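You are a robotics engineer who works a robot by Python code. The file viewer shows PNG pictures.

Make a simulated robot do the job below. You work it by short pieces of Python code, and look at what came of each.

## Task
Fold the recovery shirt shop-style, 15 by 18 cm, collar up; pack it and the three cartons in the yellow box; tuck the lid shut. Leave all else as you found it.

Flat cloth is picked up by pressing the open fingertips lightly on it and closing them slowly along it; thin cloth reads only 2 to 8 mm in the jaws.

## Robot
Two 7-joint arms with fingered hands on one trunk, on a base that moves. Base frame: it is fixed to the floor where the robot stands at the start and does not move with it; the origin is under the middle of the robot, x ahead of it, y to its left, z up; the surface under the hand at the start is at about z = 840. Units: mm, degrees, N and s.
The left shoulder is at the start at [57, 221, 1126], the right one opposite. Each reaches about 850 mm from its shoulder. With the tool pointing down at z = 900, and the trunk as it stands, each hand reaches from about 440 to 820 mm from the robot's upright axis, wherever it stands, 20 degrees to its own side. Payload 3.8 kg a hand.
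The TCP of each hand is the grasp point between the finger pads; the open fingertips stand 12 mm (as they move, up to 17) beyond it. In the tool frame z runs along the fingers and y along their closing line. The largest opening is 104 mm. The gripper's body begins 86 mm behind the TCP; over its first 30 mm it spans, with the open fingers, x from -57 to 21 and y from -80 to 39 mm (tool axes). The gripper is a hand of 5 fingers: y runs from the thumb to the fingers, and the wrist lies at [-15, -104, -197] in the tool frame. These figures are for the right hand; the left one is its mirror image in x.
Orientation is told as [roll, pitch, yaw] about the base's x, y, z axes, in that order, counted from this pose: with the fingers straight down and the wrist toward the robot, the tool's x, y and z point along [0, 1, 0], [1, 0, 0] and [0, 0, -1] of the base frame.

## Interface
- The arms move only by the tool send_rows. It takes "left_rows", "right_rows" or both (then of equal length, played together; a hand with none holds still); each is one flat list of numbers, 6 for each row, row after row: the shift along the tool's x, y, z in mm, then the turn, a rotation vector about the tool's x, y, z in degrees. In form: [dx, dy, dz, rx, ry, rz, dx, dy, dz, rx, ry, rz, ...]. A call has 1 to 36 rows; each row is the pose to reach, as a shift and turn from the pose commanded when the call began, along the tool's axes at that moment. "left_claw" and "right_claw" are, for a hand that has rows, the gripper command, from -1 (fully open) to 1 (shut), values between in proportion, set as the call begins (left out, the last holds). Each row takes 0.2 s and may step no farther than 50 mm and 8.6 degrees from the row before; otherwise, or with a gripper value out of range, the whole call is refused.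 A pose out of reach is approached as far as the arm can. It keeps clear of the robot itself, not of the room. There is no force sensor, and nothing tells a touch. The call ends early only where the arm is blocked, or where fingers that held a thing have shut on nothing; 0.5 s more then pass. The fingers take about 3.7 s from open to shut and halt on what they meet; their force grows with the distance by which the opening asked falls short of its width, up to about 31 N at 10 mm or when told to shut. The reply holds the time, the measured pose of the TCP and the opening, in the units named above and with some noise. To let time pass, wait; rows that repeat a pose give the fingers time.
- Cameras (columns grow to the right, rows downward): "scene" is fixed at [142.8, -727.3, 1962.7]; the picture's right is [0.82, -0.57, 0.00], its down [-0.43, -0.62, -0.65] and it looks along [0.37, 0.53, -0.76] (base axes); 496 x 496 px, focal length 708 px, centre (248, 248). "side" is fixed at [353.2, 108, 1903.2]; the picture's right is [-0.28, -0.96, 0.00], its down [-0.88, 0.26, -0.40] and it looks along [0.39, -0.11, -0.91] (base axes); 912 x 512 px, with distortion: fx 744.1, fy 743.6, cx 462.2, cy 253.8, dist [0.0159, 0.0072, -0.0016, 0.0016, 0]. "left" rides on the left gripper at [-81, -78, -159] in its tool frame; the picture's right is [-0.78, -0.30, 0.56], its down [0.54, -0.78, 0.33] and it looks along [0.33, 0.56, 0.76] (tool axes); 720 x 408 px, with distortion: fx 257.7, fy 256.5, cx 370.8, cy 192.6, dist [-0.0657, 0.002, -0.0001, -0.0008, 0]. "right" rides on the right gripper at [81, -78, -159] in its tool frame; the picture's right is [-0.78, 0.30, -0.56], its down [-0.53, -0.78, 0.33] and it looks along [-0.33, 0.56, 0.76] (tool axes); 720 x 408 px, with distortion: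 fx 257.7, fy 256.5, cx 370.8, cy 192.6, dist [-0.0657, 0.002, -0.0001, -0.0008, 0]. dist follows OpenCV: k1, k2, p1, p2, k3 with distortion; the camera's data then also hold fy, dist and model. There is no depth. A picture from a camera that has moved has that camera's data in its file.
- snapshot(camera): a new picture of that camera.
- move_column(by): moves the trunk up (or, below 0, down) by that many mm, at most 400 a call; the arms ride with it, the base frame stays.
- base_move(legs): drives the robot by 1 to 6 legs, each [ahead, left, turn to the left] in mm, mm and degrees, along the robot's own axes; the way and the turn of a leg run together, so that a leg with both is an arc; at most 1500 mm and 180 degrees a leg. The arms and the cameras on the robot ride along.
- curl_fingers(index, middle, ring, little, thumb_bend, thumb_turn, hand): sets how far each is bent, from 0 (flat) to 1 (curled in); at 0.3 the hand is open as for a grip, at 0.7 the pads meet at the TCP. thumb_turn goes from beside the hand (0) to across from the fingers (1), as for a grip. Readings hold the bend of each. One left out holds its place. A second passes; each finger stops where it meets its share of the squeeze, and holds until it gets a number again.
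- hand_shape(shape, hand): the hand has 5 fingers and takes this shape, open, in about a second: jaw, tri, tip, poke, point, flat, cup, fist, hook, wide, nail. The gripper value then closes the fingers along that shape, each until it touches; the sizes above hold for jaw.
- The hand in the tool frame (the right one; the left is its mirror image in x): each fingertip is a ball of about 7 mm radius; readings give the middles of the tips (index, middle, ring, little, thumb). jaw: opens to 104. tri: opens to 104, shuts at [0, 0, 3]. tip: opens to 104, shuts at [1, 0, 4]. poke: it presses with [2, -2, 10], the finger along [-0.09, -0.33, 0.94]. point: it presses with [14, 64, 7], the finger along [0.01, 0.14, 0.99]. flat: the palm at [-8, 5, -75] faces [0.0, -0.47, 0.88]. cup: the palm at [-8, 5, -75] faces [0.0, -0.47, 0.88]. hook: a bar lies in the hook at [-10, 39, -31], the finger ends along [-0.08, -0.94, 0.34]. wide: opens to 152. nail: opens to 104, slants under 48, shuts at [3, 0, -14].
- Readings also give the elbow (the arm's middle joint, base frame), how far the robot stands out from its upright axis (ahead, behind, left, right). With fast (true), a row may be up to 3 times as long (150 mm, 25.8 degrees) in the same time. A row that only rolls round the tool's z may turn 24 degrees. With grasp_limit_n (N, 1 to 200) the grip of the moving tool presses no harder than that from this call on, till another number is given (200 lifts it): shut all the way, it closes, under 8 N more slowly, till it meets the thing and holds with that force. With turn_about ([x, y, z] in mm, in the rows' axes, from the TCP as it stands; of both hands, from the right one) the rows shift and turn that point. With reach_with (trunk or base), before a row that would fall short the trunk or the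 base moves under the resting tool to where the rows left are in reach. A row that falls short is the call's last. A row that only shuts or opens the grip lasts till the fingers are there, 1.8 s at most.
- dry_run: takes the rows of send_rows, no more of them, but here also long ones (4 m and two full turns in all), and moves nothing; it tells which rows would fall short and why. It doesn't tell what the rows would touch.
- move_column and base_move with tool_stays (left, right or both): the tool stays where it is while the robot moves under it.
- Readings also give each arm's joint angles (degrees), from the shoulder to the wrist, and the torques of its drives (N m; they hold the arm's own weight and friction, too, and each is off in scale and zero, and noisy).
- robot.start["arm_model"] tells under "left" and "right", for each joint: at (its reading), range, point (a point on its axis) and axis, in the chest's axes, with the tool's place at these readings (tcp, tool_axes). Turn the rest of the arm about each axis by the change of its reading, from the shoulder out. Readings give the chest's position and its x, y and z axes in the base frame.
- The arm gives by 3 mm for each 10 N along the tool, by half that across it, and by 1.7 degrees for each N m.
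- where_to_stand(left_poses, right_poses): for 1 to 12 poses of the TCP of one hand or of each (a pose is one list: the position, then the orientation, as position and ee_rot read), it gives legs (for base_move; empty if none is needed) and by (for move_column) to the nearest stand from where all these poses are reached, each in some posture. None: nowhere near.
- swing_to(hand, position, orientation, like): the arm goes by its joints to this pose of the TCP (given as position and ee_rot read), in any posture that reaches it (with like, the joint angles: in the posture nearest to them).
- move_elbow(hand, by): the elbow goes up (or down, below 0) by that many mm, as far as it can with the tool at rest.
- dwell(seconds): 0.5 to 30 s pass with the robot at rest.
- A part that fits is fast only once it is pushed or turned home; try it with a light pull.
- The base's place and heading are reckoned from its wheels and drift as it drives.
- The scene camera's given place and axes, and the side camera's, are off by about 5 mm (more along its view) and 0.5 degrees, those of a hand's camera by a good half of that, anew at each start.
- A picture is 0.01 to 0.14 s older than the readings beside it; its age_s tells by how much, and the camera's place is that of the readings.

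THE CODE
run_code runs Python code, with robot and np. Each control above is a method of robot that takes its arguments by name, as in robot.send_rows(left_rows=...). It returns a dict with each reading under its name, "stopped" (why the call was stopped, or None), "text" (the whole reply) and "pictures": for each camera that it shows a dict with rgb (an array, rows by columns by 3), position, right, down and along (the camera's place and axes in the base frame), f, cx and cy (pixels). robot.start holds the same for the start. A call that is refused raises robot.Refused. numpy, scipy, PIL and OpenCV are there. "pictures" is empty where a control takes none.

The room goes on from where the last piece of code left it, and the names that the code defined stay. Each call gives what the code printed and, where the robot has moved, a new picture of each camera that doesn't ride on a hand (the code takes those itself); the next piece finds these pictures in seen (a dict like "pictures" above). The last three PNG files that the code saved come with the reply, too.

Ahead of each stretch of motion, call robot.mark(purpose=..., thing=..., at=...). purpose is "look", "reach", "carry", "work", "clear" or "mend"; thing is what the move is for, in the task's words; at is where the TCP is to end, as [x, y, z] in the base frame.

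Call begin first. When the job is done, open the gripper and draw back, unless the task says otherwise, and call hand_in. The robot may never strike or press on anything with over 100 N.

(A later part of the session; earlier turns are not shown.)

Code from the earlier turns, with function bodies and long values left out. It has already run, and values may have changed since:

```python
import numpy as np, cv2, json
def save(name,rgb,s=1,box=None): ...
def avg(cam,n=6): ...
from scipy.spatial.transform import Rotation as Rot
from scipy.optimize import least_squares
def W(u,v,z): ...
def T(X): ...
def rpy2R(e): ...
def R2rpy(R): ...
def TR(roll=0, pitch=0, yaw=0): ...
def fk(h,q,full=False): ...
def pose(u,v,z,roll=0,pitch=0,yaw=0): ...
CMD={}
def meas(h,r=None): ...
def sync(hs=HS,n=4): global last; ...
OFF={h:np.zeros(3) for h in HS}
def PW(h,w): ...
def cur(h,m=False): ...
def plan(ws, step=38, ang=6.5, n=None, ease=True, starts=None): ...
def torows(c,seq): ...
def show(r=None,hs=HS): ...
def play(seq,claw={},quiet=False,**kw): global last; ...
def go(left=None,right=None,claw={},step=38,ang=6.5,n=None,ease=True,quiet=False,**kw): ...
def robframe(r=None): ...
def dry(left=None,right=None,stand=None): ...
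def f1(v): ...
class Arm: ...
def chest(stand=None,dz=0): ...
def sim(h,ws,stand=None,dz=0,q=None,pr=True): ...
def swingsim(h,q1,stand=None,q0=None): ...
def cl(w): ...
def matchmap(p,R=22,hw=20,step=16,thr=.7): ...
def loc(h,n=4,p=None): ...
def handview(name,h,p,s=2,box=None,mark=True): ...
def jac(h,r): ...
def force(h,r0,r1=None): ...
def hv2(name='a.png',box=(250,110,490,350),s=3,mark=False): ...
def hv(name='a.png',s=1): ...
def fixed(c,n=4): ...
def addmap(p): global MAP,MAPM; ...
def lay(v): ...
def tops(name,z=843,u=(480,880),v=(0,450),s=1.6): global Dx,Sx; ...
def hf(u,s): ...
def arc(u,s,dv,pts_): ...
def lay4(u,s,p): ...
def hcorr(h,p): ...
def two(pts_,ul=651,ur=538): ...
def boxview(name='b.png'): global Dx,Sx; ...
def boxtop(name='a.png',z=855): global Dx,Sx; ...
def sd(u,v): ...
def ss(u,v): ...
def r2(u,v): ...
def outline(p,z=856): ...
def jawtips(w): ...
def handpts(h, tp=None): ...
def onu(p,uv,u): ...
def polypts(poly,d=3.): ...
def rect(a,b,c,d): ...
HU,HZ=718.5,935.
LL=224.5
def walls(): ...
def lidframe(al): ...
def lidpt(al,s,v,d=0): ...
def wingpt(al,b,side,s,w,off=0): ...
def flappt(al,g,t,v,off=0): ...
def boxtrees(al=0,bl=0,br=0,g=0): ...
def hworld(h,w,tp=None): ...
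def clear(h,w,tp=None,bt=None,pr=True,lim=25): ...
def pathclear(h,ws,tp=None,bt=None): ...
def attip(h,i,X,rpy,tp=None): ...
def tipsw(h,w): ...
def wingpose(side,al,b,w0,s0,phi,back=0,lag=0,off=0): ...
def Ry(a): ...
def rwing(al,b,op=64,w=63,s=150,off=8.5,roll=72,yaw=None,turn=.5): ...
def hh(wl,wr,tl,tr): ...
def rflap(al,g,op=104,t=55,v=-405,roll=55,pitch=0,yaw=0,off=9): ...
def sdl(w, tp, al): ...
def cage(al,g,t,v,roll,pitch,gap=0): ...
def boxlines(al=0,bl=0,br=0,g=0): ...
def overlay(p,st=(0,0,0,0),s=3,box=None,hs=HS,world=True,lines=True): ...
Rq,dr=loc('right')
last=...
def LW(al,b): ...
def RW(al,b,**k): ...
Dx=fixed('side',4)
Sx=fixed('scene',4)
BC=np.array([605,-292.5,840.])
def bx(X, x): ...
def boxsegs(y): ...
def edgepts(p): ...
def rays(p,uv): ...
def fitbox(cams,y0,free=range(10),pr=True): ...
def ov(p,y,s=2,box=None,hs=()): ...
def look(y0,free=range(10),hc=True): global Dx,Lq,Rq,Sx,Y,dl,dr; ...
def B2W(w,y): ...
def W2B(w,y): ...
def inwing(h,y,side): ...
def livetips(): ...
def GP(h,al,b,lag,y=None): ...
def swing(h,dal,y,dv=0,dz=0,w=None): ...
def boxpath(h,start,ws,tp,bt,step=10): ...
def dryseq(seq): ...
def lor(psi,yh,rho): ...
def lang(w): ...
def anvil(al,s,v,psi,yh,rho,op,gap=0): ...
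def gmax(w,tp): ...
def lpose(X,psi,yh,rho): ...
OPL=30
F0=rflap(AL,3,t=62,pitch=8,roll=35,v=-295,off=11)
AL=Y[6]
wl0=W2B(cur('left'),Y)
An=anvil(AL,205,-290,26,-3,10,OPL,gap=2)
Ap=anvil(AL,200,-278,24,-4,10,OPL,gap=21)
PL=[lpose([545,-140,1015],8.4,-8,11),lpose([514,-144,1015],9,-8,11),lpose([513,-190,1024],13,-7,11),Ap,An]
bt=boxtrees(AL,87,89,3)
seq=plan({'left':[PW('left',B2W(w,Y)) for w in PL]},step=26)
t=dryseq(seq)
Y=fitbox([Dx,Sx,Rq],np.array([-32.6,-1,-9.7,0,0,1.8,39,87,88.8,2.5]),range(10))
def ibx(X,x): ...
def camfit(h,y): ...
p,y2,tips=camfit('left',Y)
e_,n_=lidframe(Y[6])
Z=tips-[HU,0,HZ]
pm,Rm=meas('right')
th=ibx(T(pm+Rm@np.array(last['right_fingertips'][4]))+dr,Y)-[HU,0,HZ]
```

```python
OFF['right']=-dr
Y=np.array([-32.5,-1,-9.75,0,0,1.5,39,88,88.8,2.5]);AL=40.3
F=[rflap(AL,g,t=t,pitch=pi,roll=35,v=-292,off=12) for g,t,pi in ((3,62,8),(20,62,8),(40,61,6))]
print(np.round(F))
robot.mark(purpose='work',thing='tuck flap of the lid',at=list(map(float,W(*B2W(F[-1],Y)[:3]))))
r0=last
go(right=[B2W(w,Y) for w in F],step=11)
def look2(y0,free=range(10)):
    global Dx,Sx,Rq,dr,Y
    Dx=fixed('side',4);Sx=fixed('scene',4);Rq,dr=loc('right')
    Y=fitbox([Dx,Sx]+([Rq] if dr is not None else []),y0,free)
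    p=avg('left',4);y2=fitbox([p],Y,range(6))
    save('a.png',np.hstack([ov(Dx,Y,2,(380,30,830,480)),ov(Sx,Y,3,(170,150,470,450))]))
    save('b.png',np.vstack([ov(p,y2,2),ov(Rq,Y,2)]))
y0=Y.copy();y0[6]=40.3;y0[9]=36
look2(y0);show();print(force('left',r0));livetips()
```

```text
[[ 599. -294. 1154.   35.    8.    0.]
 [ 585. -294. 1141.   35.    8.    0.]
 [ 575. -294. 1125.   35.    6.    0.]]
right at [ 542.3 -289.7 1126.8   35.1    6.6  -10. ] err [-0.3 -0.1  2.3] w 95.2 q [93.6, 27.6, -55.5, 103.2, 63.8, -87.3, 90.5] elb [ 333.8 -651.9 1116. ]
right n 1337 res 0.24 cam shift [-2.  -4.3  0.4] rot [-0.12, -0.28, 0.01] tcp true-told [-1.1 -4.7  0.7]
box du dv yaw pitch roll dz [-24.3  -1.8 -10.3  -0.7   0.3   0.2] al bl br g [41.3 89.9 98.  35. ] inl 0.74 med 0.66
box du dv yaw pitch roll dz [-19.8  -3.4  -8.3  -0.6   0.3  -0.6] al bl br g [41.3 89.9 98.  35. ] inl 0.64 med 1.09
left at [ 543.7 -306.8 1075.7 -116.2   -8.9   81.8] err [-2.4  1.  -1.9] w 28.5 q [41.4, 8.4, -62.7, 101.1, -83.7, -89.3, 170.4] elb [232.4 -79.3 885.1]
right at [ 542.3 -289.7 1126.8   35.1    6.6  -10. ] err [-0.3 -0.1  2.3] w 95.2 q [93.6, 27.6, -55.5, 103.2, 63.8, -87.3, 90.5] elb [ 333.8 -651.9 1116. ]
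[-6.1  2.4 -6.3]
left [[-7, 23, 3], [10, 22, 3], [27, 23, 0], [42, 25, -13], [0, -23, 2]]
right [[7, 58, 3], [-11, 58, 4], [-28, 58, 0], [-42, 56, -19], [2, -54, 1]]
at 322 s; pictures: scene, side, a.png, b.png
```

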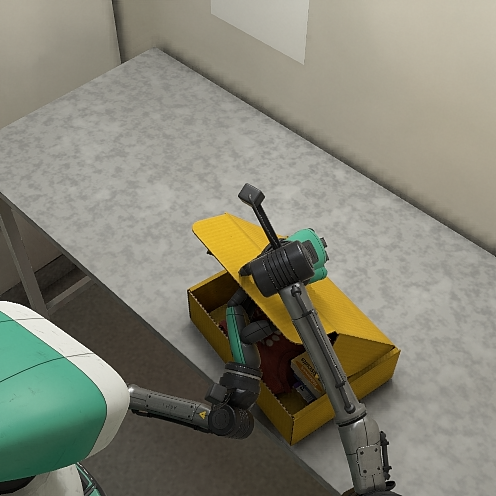

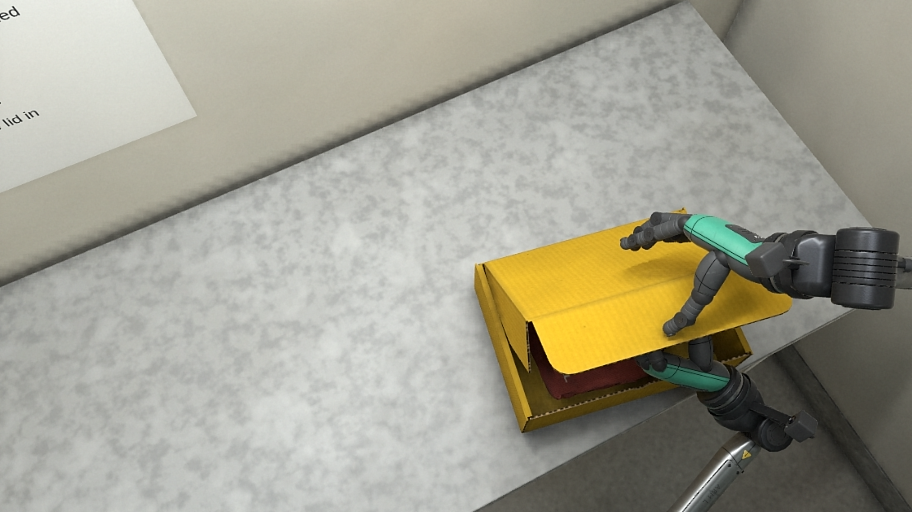

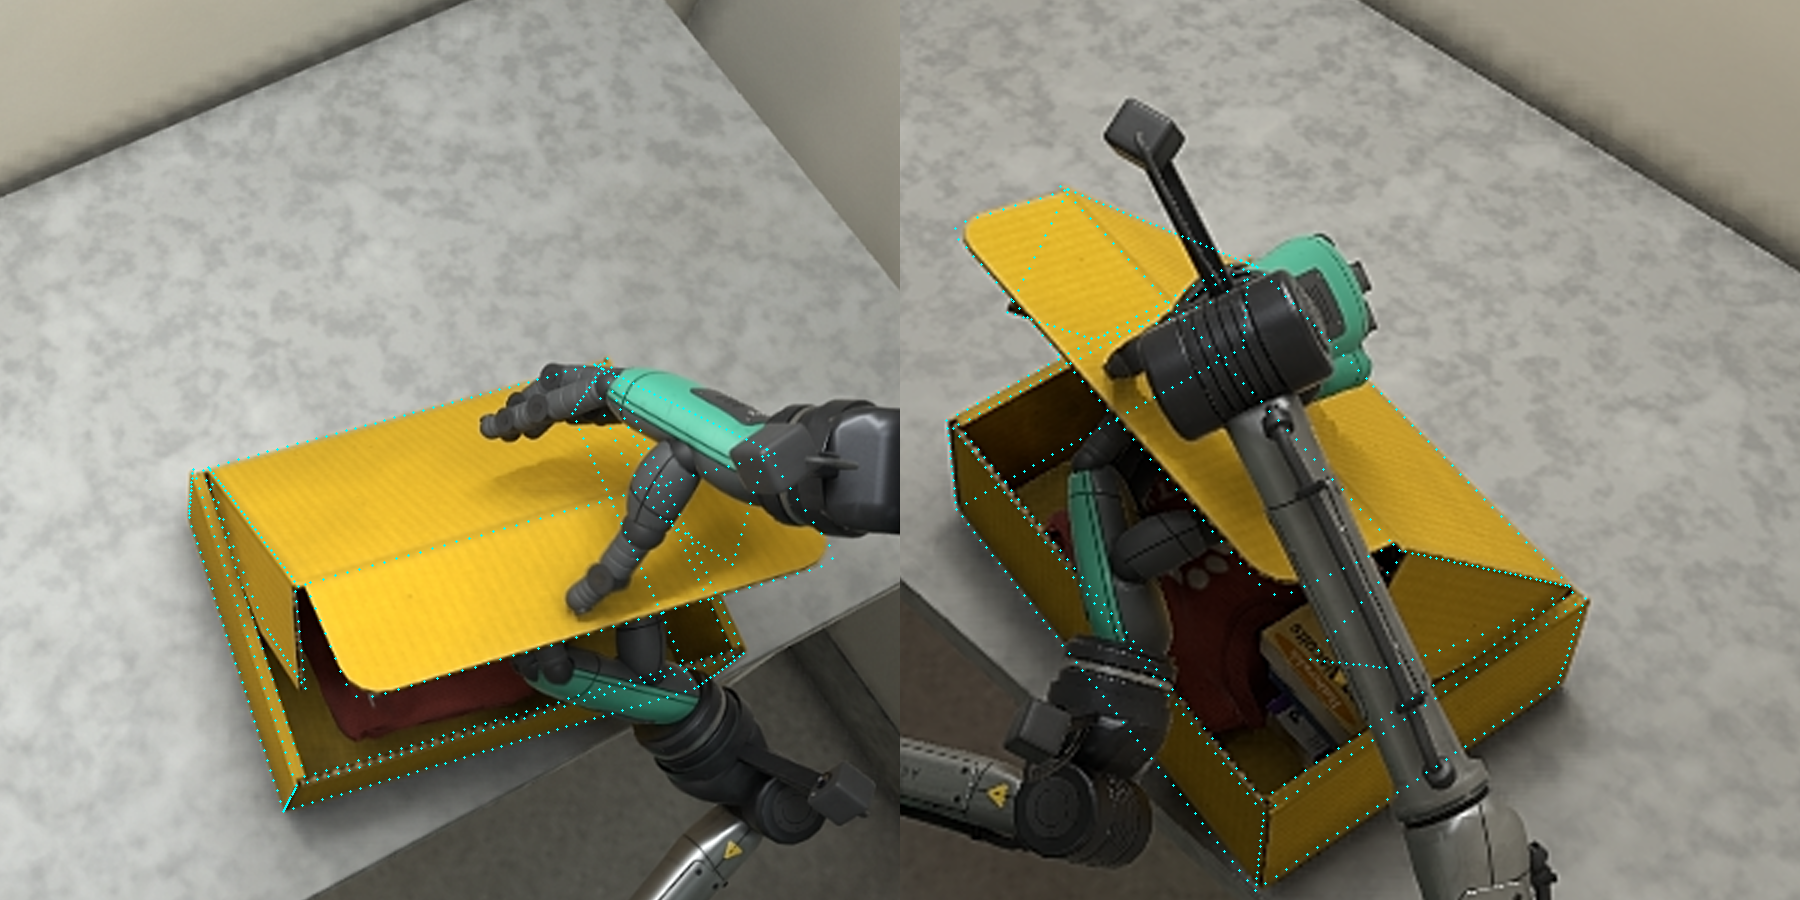

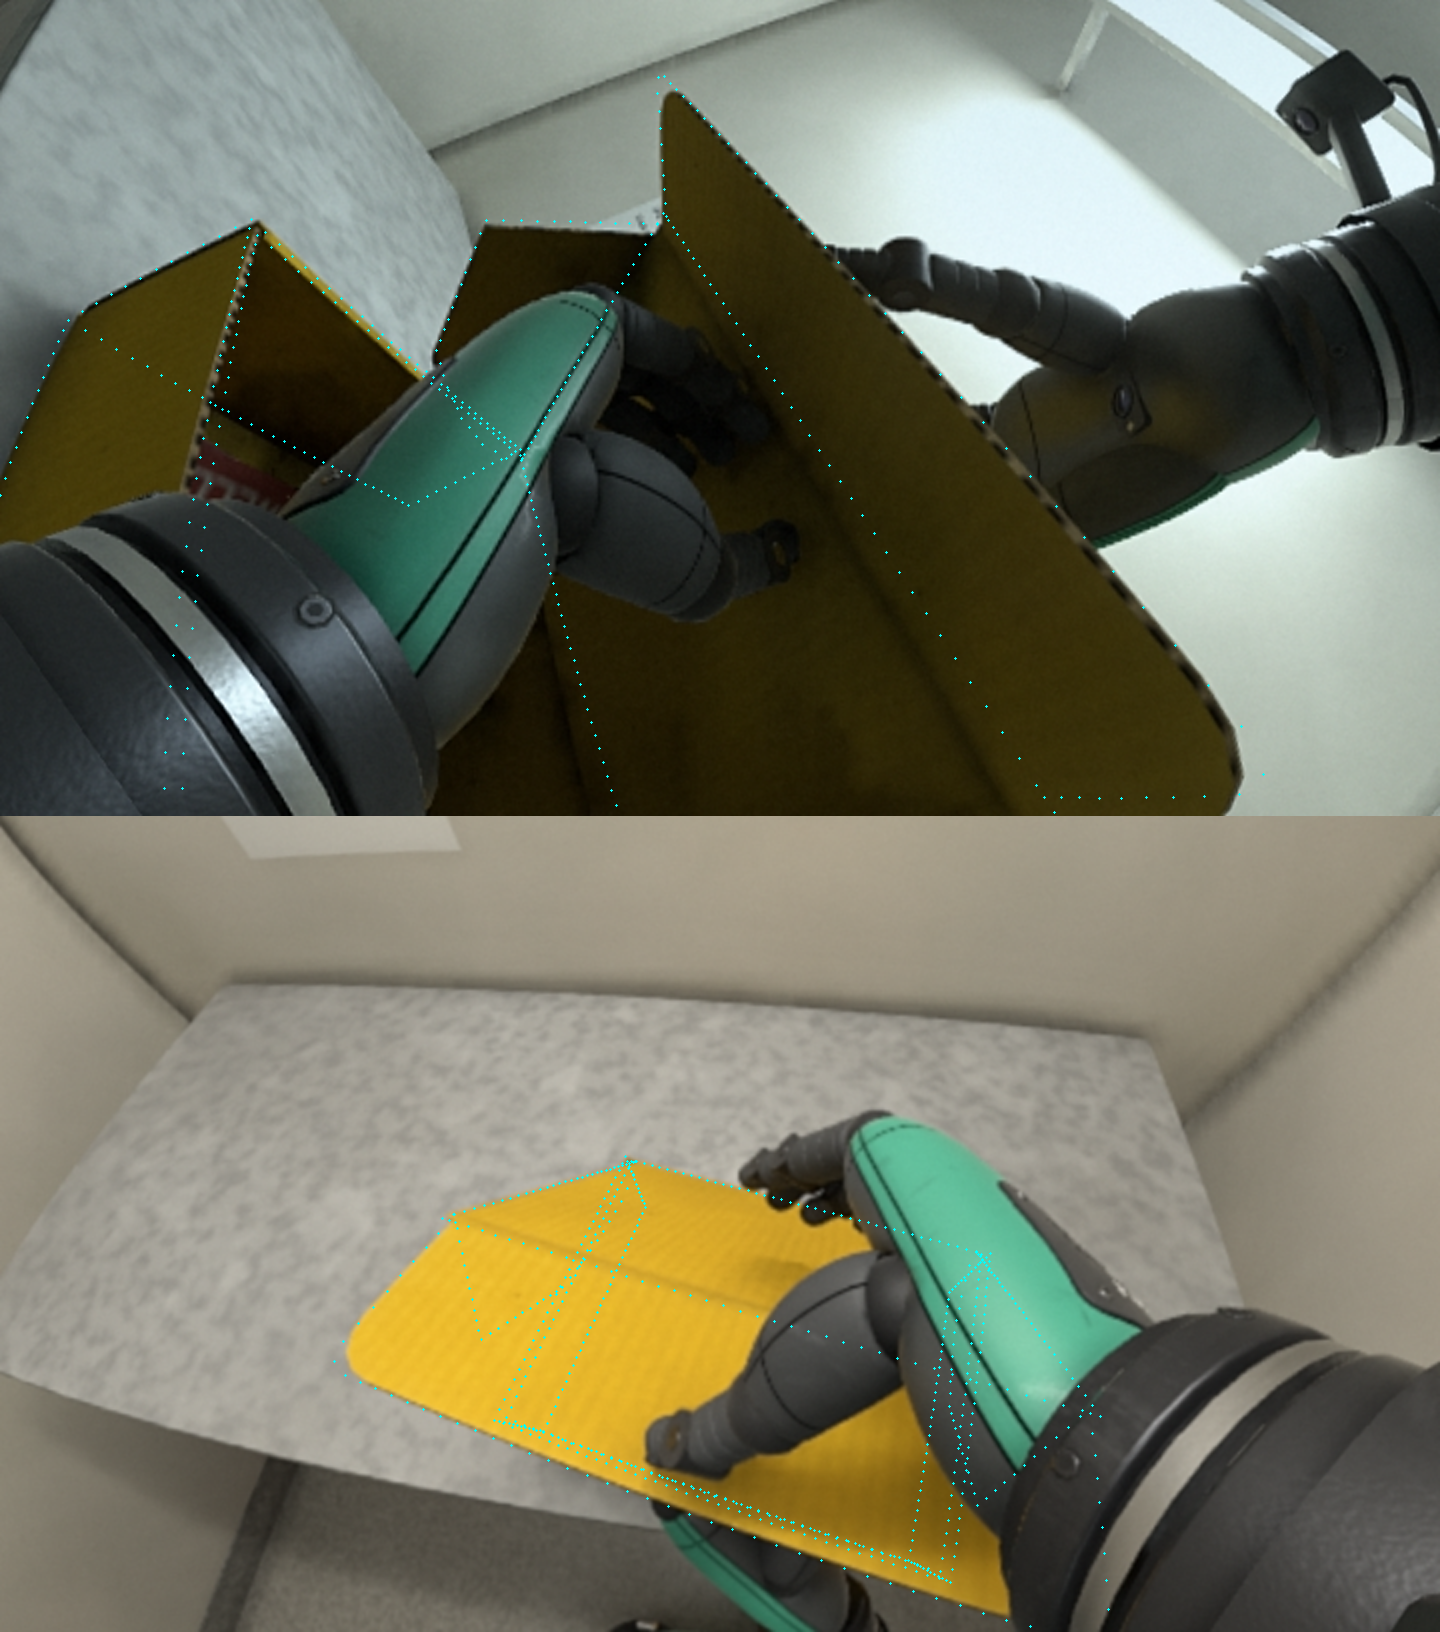

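```python
def flapco(X,al,g):
    e,n=lidframe(al);Z=np.array(X)-[HU,0,HZ];s=Z@e-LL;d=Z@n;a=np.radians(g)
    return np.array([s*np.cos(a)+d*np.sin(a),s*np.sin(a)-d*np.cos(a),Z[1]])
def rtips():
    pm,Rm=meas('right');return np.array([ibx(T(pm+Rm@np.array(t))+dr,Y) for t in last['right_fingertips']])
X=rtips();print('thumb t,off,v',flapco(X[4],Y[6],Y[9]));e_,n_=lidframe(Y[6]);print('fingers s',(X-[HU,0,HZ])@e_,'d',(X-[HU,0,HZ])@n_)
p,y2,tips=camfit('left',Y);Z=tips-[HU,0,HZ];print('left s',np.round(Z@e_,1),'d',np.round(Z@n_,1))
Yc=Y.copy();AL=Y[6]-Y[3]*1.0
print('cmd thumb in flat box frame',flapco(np.array(W2B(cur('right'),Y)[:3])+rpy2R(W2B(cur('right'),Y)[3:])@jawtips(104)[4],AL,35))
for g,t in ((55,58),(72,56),(90,54),(105,52),(120,50)):
    for pi in (0,6,12,18):
        try:
            w,op=cage(AL,g,t,-292,35,pi);print(g,t,pi,np.round(w),round(op),sdl(w,jawtips(op),AL),clear('right',w,jawtips(op),boxtrees(AL,89,89,g),False)['flap'])
        except Exception as ex: print(g,pi,'none')
```

```text
thumb t,off,v [  63.8   17.3 -290.2]
fingers s [199.5 192.5 188.1 193.8 286.7] d [-55.5 -47.2 -42.1 -46.5  22.4]
box du dv yaw pitch roll dz [-18.1  -4.9  -7.6  -0.4  -0.   -0.1] al bl br g [41.3 89.9 98.  35. ] inl 0.60 med 1.20
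left s [210.  195.3 179.3 168.8 200.6] d [15.8 20.1 27.8 43.5 23.4]
cmd thumb in flat box frame [  65.7   12.1 -293.7]
55 0 none
55 6 none
55 12 none
55 58 18 [ 569. -294. 1087.   35.   18.   -0.] 109 (np.float64(-2.842170943040401e-14), 'f2', np.float64(150.0)) (0.1, 'thumb')
72 56 0 [ 559. -294. 1090.   35.    0.    0.] 75 (np.float64(-1.0658141036401503e-14), 'f2', np.float64(179.0)) (0.1, 'thumb')
72 56 6 [ 565. -294. 1084.   35.    6.    0.] 87 (np.float64(-5.1514348342607263e-14), 'f2', np.float64(165.0)) (0.1, 'thumb')
72 56 12 [ 572. -294. 1077.   35.   12.    0.] 103 (np.float64(-7.638334409421077e-14), 'f2', np.float64(146.0)) (0.1, 'thumb')
72 56 18 [ 581. -294. 1068.   35.   18.   -0.] 125 (np.float64(-6.750155989720952e-14), 'f2', np.float64(121.0)) (0.1, 'thumb')
90 54 0 [ 570. -294. 1075.   35.    0.    0.] 80 (np.float64(-3.730349362740526e-14), 'f2', np.float64(159.0)) (0.1, 'thumb')
90 54 6 [ 576. -294. 1069.   35.    6.    0.] 92 (np.float64(-1.474376176702208e-13), 'f2', np.float64(144.0)) (0.1, 'thumb')
90 54 12 [ 583. -294. 1062.   35.   12.    0.] 109 (np.float64(-1.2967404927621828e-13), 'f2', np.float64(125.0)) (0.1, 'thumb')
90 54 18 [ 593. -294. 1052.   35.   18.   -0.] 132 (np.float64(-5.3290705182007514e-14), 'f2', np.float64(99.0)) (0.1, 'thumb')
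105 52 0 [ 579. -294. 1066.   35.    0.    0.] 78 (np.float64(4.618527782440651e-14), 'f2', np.float64(147.0)) (0.1, 'thumb')
105 52 6 [ 585. -294. 1060.   35.    6.    0.] 90 (np.float64(1.3322676295501878e-13), 'f2', np.float64(132.0)) (0.1, 'thumb')
105 52 12 [ 592. -294. 1053.   35.   12.    0.] 106 (np.float64(-5.329070518200751e-15), 'f2', np.float64(113.0)) (0.1, 'thumb')
105 52 18 [ 602. -294. 1043.   35.   18.   -0.] 129 (np.float64(1.2789769243681803e-13), 'f2', np.float64(87.0)) (-11.4, 'thumb')
120 50 0 [ 588. -294. 1059.   35.    0.    0.] 72 (np.float64(1.4210854715202004e-14), 'f2', np.float64(139.0)) (-0.9, 'palm')
120 50 6 [ 593. -294. 1054.   35.    6.    0.] 83 (np.float64(-8.526512829121202e-14), 'f2', np.float64(125.0)) (0.0, 'thumb')
120 50 12 [ 600. -294. 1048.   35.   12.    0.] 98 (np.float64(-1.0658141036401503e-14), 'f2', np.float64(107.0)) (-10.1, 'thumb')
120 50 18 [ 609. -294. 1038.   35.   18.   -0.] 120 (np.float64(-3.552713678800501e-14), 'f2', np.float64(83.0)) (-14.1, 'thumb')
at 326 s; pictures: none, as the robot has not moved
```

```python
OFF['right']=-dr
F=[rflap(AL,g,t=t,pitch=pi,roll=35,v=-293,off=12) for g,t,pi in ((47,64.5,7),(59,63,8.5),(71,61.5,10))]
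print(np.round(F),[sdl(w,jawtips(104),AL) for w in F])
robot.mark(purpose='work',thing='tuck flap of the lid',at=list(map(float,W(*B2W(F[-1],Y)[:3]))))
r1=last
go(right=[B2W(w,Y) for w in F],step=10)
y0=Y.copy();y0[9]=70;y0[8]=89
look2(y0);show();print(force('left',r0));livetips()
X=rtips();print('thumb t,off,v',flapco(X[4],Y[6],Y[9]));e_,n_=lidframe(Y[6]);print('fingers s',(X-[HU,0,HZ])@e_,'d',(X-[HU,0,HZ])@n_)
```

```text
[[ 564. -295. 1110.   35.    7.   -0.]
 [ 564. -295. 1095.   35.    9.    0.]
 [ 566. -295. 1081.   35.   10.   -0.]] [(np.float64(21.21632289232373), 'f2', np.float64(178.0)), (np.float64(9.757957863189407), 'f2', np.float64(166.0)), (np.float64(0.6655636712043247), 'f2', np.float64(153.0))]
right at [ 540.8 -289.3 1084.2   35.    10.2  -10.5] err [-1.4  0.2  3.3] w 93.6 q [89.6, 29.2, -57.5, 104.7, 63.5, -84.9, 92.2] elb [ 329.5 -659.2 1096. ]
right n 1316 res 0.21 cam shift [-2.  -4.2  0.1] rot [-0.13, -0.3, 0.06] tcp true-told [-1.  -4.6  0.3]
box du dv yaw pitch roll dz [-18.   -3.2 -10.2  -1.7   0.7   0.4] al bl br g [ 41.8  52.5 100.3  63.3] inl 0.66 med 0.85
box du dv yaw pitch roll dz [-28.6 -10.5 -12.2  -0.2   1.7  -1.3] al bl br g [ 41.8  52.5 100.3  63.3] inl 0.59 med 0.81
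left at [ 543.8 -307.7 1076.8 -116.3   -8.9   81.7] err [-2.3  0.  -0.8] w 28.6 q [41.6, 8.3, -62.7, 101.0, -83.7, -89.1, 170.4] elb [232.6 -79.3 886. ]
right at [ 540.8 -289.3 1084.2   35.    10.2  -10.5] err [-1.4  0.2  3.3] w 93.6 q [89.6, 29.2, -57.5, 104.7, 63.5, -84.9, 92.2] elb [ 329.5 -659.2 1096. ]
[-3.4  1.8 -6.2]
left [[-7, 23, 3], [10, 22, 3], [27, 23, 0], [42, 25, -13], [0, -23, 2]]
right [[7, 58, 2], [-11, 58, 4], [-27, 59, 0], [-43, 56, -19], [2, -57, 0]]
thumb t,off,v [  58.4    8.4 -286. ]
fingers s [166.9 160.8 156.  162.9 258.2] d [-21.4 -12.5  -9.1 -12.   48.4]
at 342 s; pictures: scene, side, a.png, b.png
```

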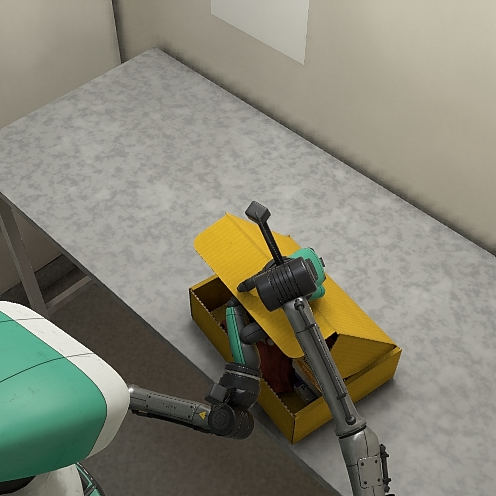

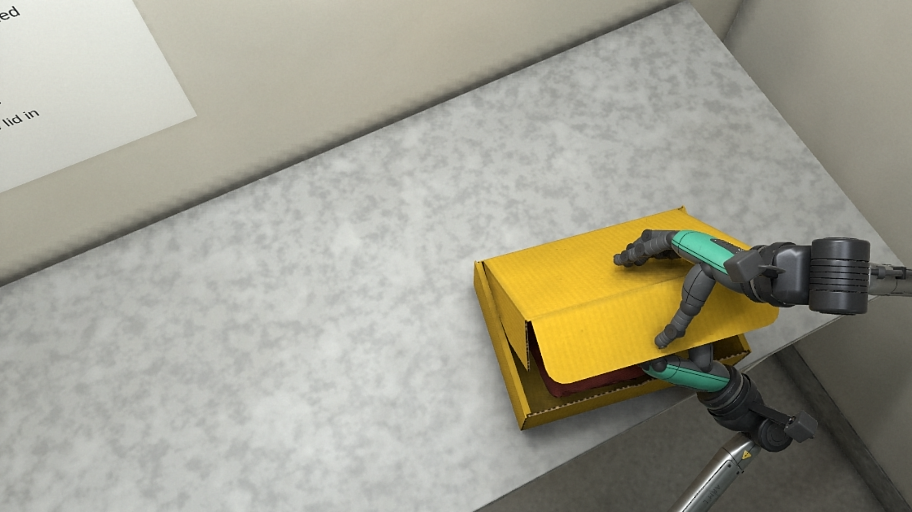

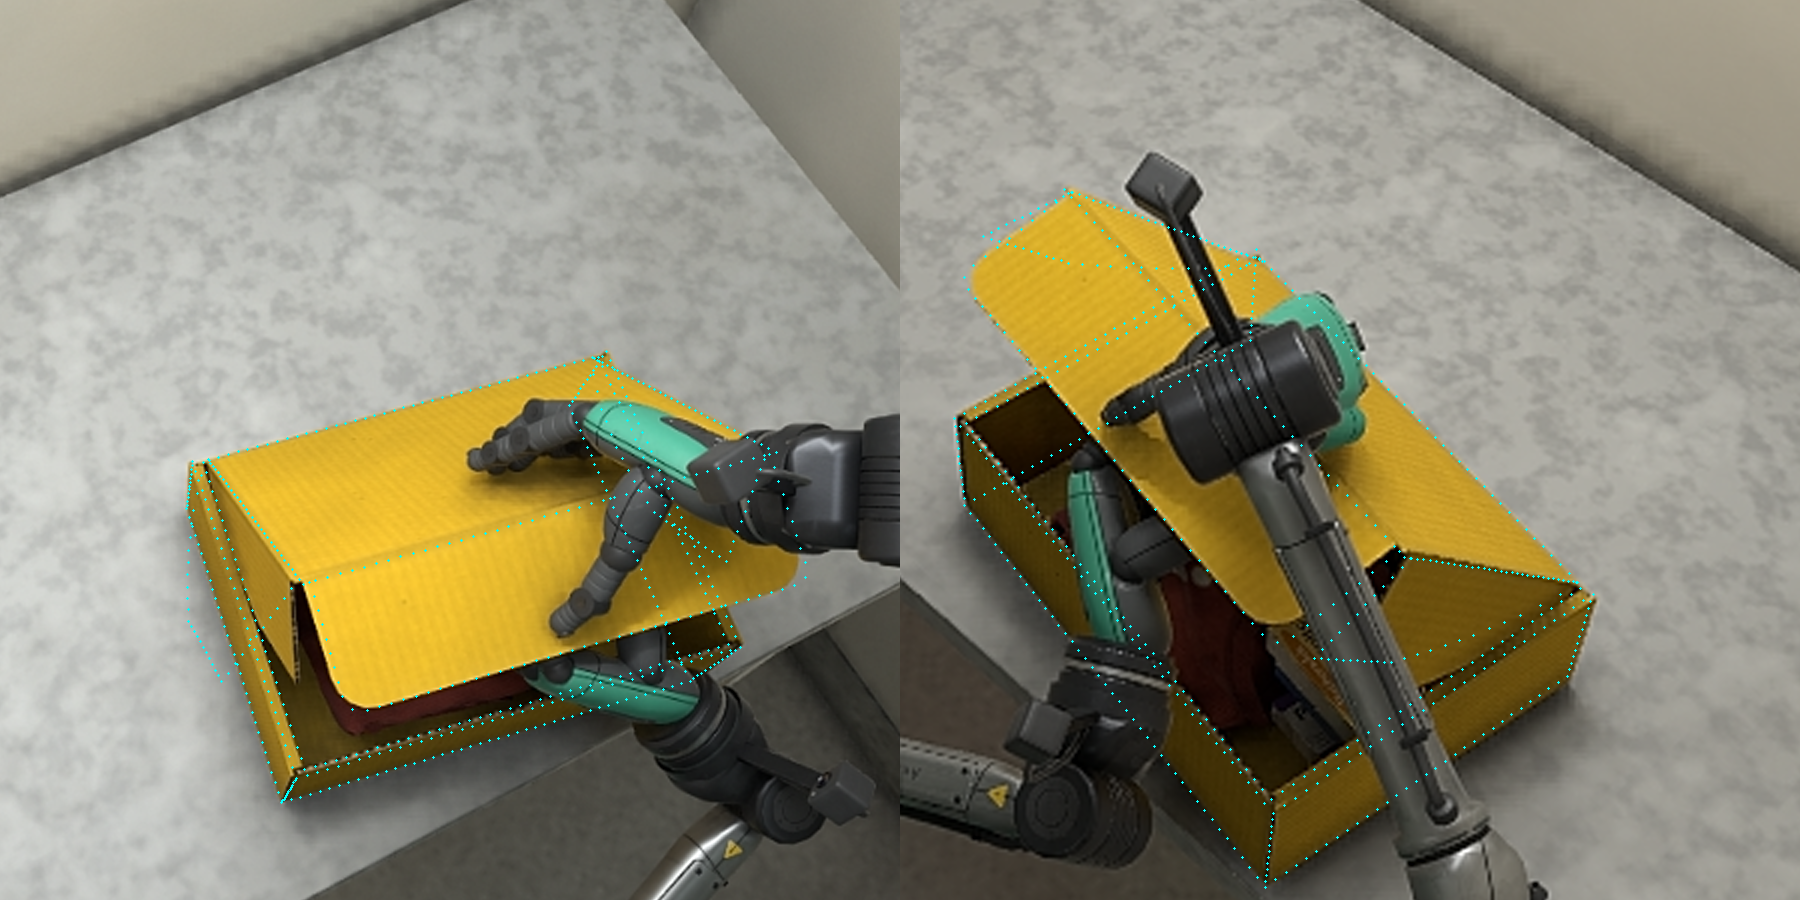

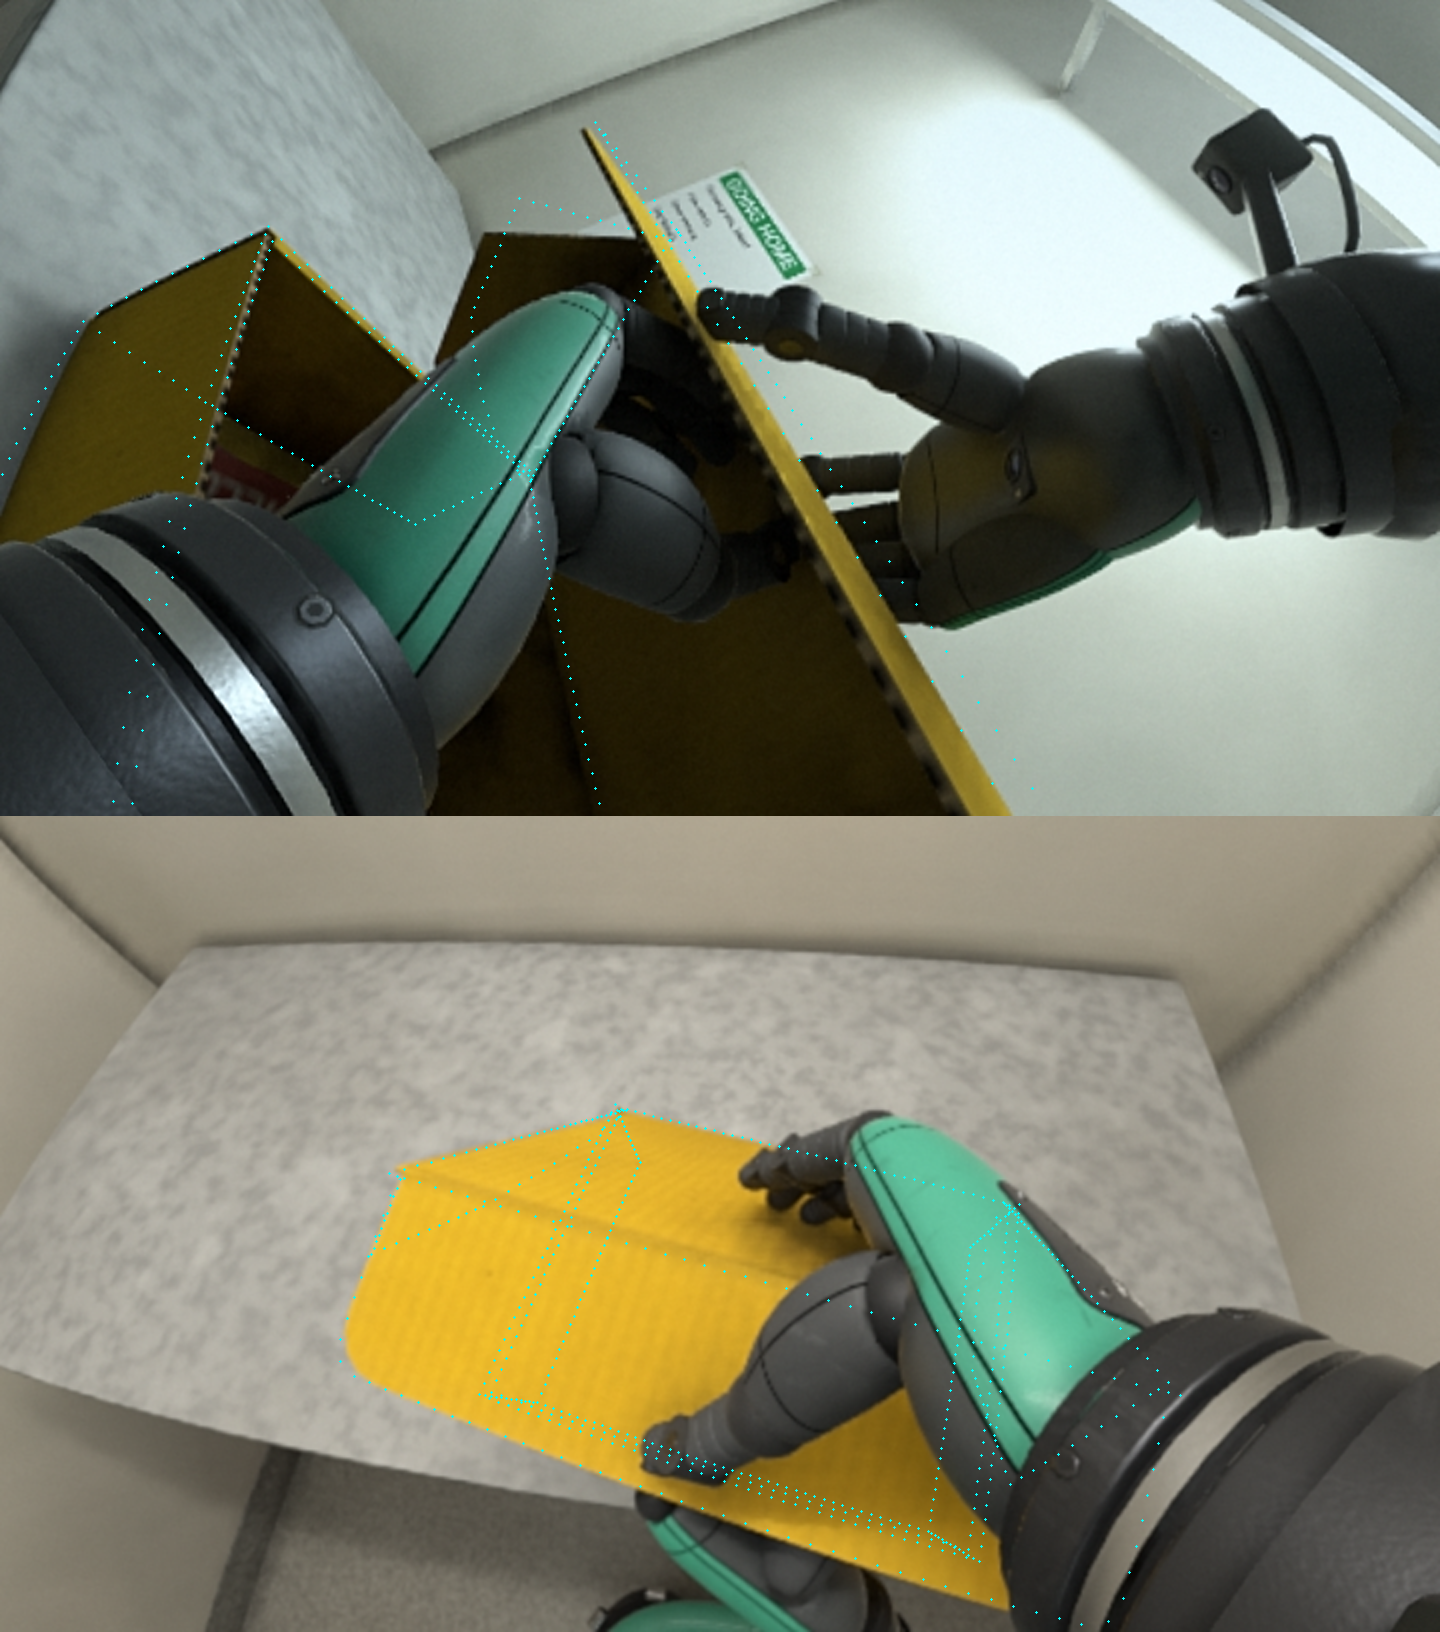

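```python
y0=Y.copy();y0[7]=88;y0[8]=89
Y=fitbox([Dx,Sx,Rq],y0,[0,1,2,3,4,5,6,9]);print(Y)
X=rtips();print('thumb t,off,v',flapco(X[4],Y[6],Y[9]));e_,n_=lidframe(Y[6]);print('fingers s',(X-[HU,0,HZ])@e_,'d',(X-[HU,0,HZ])@n_)
def cage2(al,g,t,sf,v=-293,roll=35,off=9,df=9,i=2):
    e,n=lidframe(al)
    def f(x):
        w=rflap(al,g,x[1],t,v,roll,x[0],0,off);Z=np.array(w[:3])+rpy2R(w[3:])@jawtips(x[1])[i]-[HU,0,HZ]
        return [Z@e-sf,Z@n+df]
    x=least_squares(f,[0,90]).x
    return rflap(al,g,x[1],t,v,roll,x[0],0,off),x[1]
AL=Y[6]-Y[3]
print('now',np.round(W2B(cur('right'),Y),1),np.round(W2B(cur('right',True),Y),1),AL)
for g,t in ((63,59),(75,58),(90,57),(105,55),(120,53)):
    w,op=cage2(AL,g,t,156);c=clear('right',w,jawtips(op),boxtrees(AL,89,89,g),False)
    Xh,rh,Nh=hworld('right',w,jawtips(op));bt_=boxtrees(AL,89,89,g);m=Nh=='palm'
    print(g,np.round(w,1),round(op),c['flap'],c['lid'],'palm',round(min((bt_[k].query(Xh[m])[0]-rh[m]).min() for k in ('lid','flap'))))
wl0=W2B(cur('left'),Y);print(np.round(wl0),lang(wl0))
PL=[lpose([528,-307,1046],24,-4,10),lpose([482,-285,1024],16,-12,10),lpose([462,-190,1022],6,-32,10),lpose([475,-70,1030],-5,-50,10)]
o=boxpath('left',wl0,PL,jawtips(30),boxtrees(AL,88,89,64),step=6)
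sim('left',[B2W(w,Y) for w in PL])
seq=plan({'left':[PW('left',B2W(w,Y)) for w in PL]},step=30);t=dryseq(seq);print(len(seq['left']),t)
```

```text
box du dv yaw pitch roll dz [-18.1  -3.3 -10.2  -1.4   0.9   0.1] al bl br g [42.  88.  89.  62.3] inl 0.65 med 0.91
[-18.1  -3.3 -10.2  -1.4   0.9   0.1  42.   88.   89.   62.3]
thumb t,off,v [  58.8    8.2 -285.5]
fingers s [167.7 161.7 156.9 163.8 259.1] d [-21.6 -12.7  -9.3 -12.3  48.2]
now [ 559.9 -294.2 1080.8   35.    10.    -0.1] [ 558.6 -294.3 1084.2   35.    10.2   -0.3] 43.488163301620254
63 [ 562.8 -294.7 1081.1   35.    11.     0. ] 101 (0.1, 'thumb') (0.6, 'f2') palm 15
75 [ 563.8 -294.7 1075.3   35.     5.4    0. ] 95 (0.1, 'thumb') (0.6, 'f2') palm 10
90 [ 566.6 -294.7 1068.9   35.    -1.4   -0. ] 85 (0.1, 'thumb') (0.6, 'f2') palm 4
105 [ 571.2 -294.7 1064.    35.    -7.7    0. ] 73 (-1.0, 'palm') (-1.0, 'palm') palm 0
120 [ 576.6 -294.7 1060.8   35.   -13.4    0. ] 60 (-5.0, 'palm') (-5.0, 'palm') palm -3
[ 567. -312. 1078. -116.   -9.   92.] [26.  -2.4 10. ]
left 55 {'walls': (31.7, 'palm', 6, [535, -308, 1051]), 'lid': (2.3, 'f0', 0, [563, -312, 1073]), 'flap': (2.4, 'f0', 0, [563, -312, 1073])}
[ 509 -296 1046 -114   -9   80] e0 m2(j7) [ 27   9 -58 108 -93 -82 170] elb [169 -76 852] wr [ 323 -356  932]
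[ 467 -267 1024 -106  -10   71] e0 m7(j7) [ 11  18 -52 125 -90 -70 165] elb [ 92 -29 842] wr [ 263 -294  935]
[ 464 -170 1022  -96  -10   49] e1 m0(j4) [-20   7  -6 144 -18 -14 105] elb [-52 -64 859] wr [ 255 -117  965]
[ 498  -54 1030  -85  -10   29] e0 m14(j4) [-34  63  31 130  46   2  98] elb [   1  171 1022] wr [ 313   66 1011]
13 every row is in reach
at 344 s; pictures: scene, side
```

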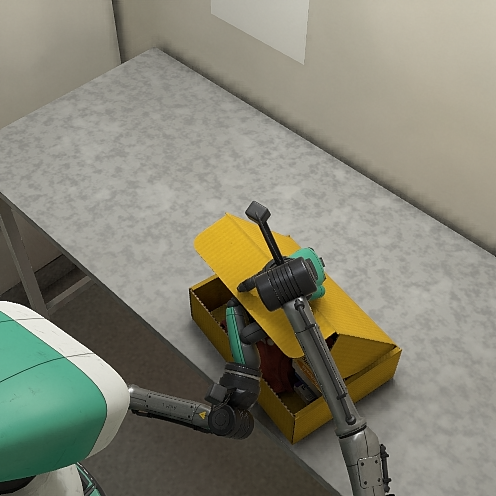

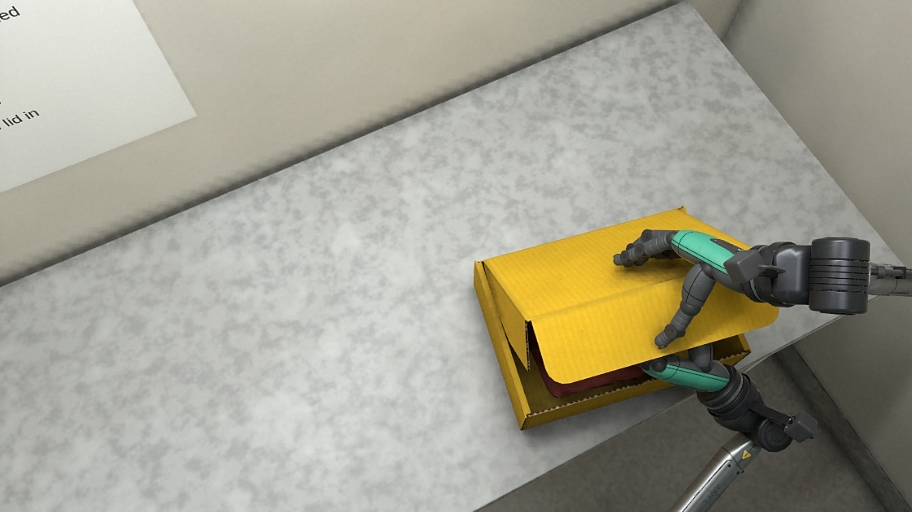

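```python
OFF['right']=-dr
PL=[lpose([526,-307,1038],24,-4,10),lpose([484,-283,1018],15,-13,10),lpose([470,-190,1020],5,-34,10),lpose([478,-70,1030],-5,-50,10)]
o=boxpath('left',wl0,PL,jawtips(30),boxtrees(AL,88,89,68),step=6)
wr1,op1=cage2(AL,70,58,156,roll=33,off=8);print(np.round(wr1,1),op1)
seq=plan({'left':[PW('left',B2W(w,Y)) for w in PL]},step=28)
sr=plan({'right':[PW('right',B2W(wr1,Y))]},n=2,ease=False)['right']
seq['right']=sr+[sr[-1]]*(len(seq['left'])-len(sr))
t=dryseq(seq);print(len(seq['left']),t)
if 'fall short' not in t:
    robot.mark(purpose='clear',thing='inside of the lid',at=list(map(float,W(*B2W(PL[-1],Y)[:3]))))
    play(seq,claw={'right':cl(op1-3)})
    look(Y);print(Y);livetips()
    X=rtips();print('thumb t,off,v',flapco(X[4],Y[6],Y[9]));e_,n_=lidframe(Y[6]);print('fingers s',(X-[HU,0,HZ])@e_,'d',(X-[HU,0,HZ])@n_)
```

```text
left 55 {'walls': (25.9, 'palm', 8, [529, -308, 1040]), 'lid': (2.4, 'f0', 0, [563, -312, 1073]), 'wingL': (31.2, 'f1', 39, [470, -158, 1022]), 'flap': (0.1, 'f0', 0, [563, -312, 1073])}
[ 563.6 -294.6 1076.9   33.     7.8    0. ] 96.70666135132896
14 every row is in reach
left at [ 499.7  -53.8 1029.7  -84.7   -9.9   28.7] err [-1.7  0.5 -0.3] w 29.3 q [-32.0, 61.5, 29.2, 129.6, -25.9, 1.4, 168.8] elb [   2.3  168.2 1015.2]
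right at [ 543.4 -289.6 1078.5   33.2    8.1  -10.1] err [-2.4  0.9  1.5] w 88.5 q [89.7, 29.2, -58.8, 105.0, 61.7, -84.6, 90.9] elb [ 329.7 -658.3 1097. ]
left n 314 res 0.19 cam shift [-1.9 -0.2  1.7] rot [-1.37, -0.29, 1.05] tcp true-told [0.1 0.7 4.6]
right n 1280 res 0.22 cam shift [-2.4 -4.2  0.3] rot [-0.13, -0.31, 0.06] tcp true-told [-1.4 -4.5  0.6]
box du dv yaw pitch roll dz [-15.8  -4.8 -10.5  -1.4  -0.3   1.2] al bl br g [47.5 70.5 89.1 53.9] inl 0.66 med 0.80
[-15.8  -4.8 -10.5  -1.4  -0.3   1.2  47.5  70.5  89.1  53.9]
left [[-7, 21, 3], [10, 22, 3], [27, 23, -1], [43, 25, -13], [-1, -23, 2]]
right [[6, 53, 3], [-10, 53, 3], [-26, 53, -1], [-43, 53, -18], [1, -55, 2]]
thumb t,off,v [  41.7    7.9 -293.1]
fingers s [165.8 159.9 157.2 159.9 255.5] d [-31.7 -23.3 -19.3 -24.1  29. ]
at 350 s; pictures: scene, side, a.png, b.png
```

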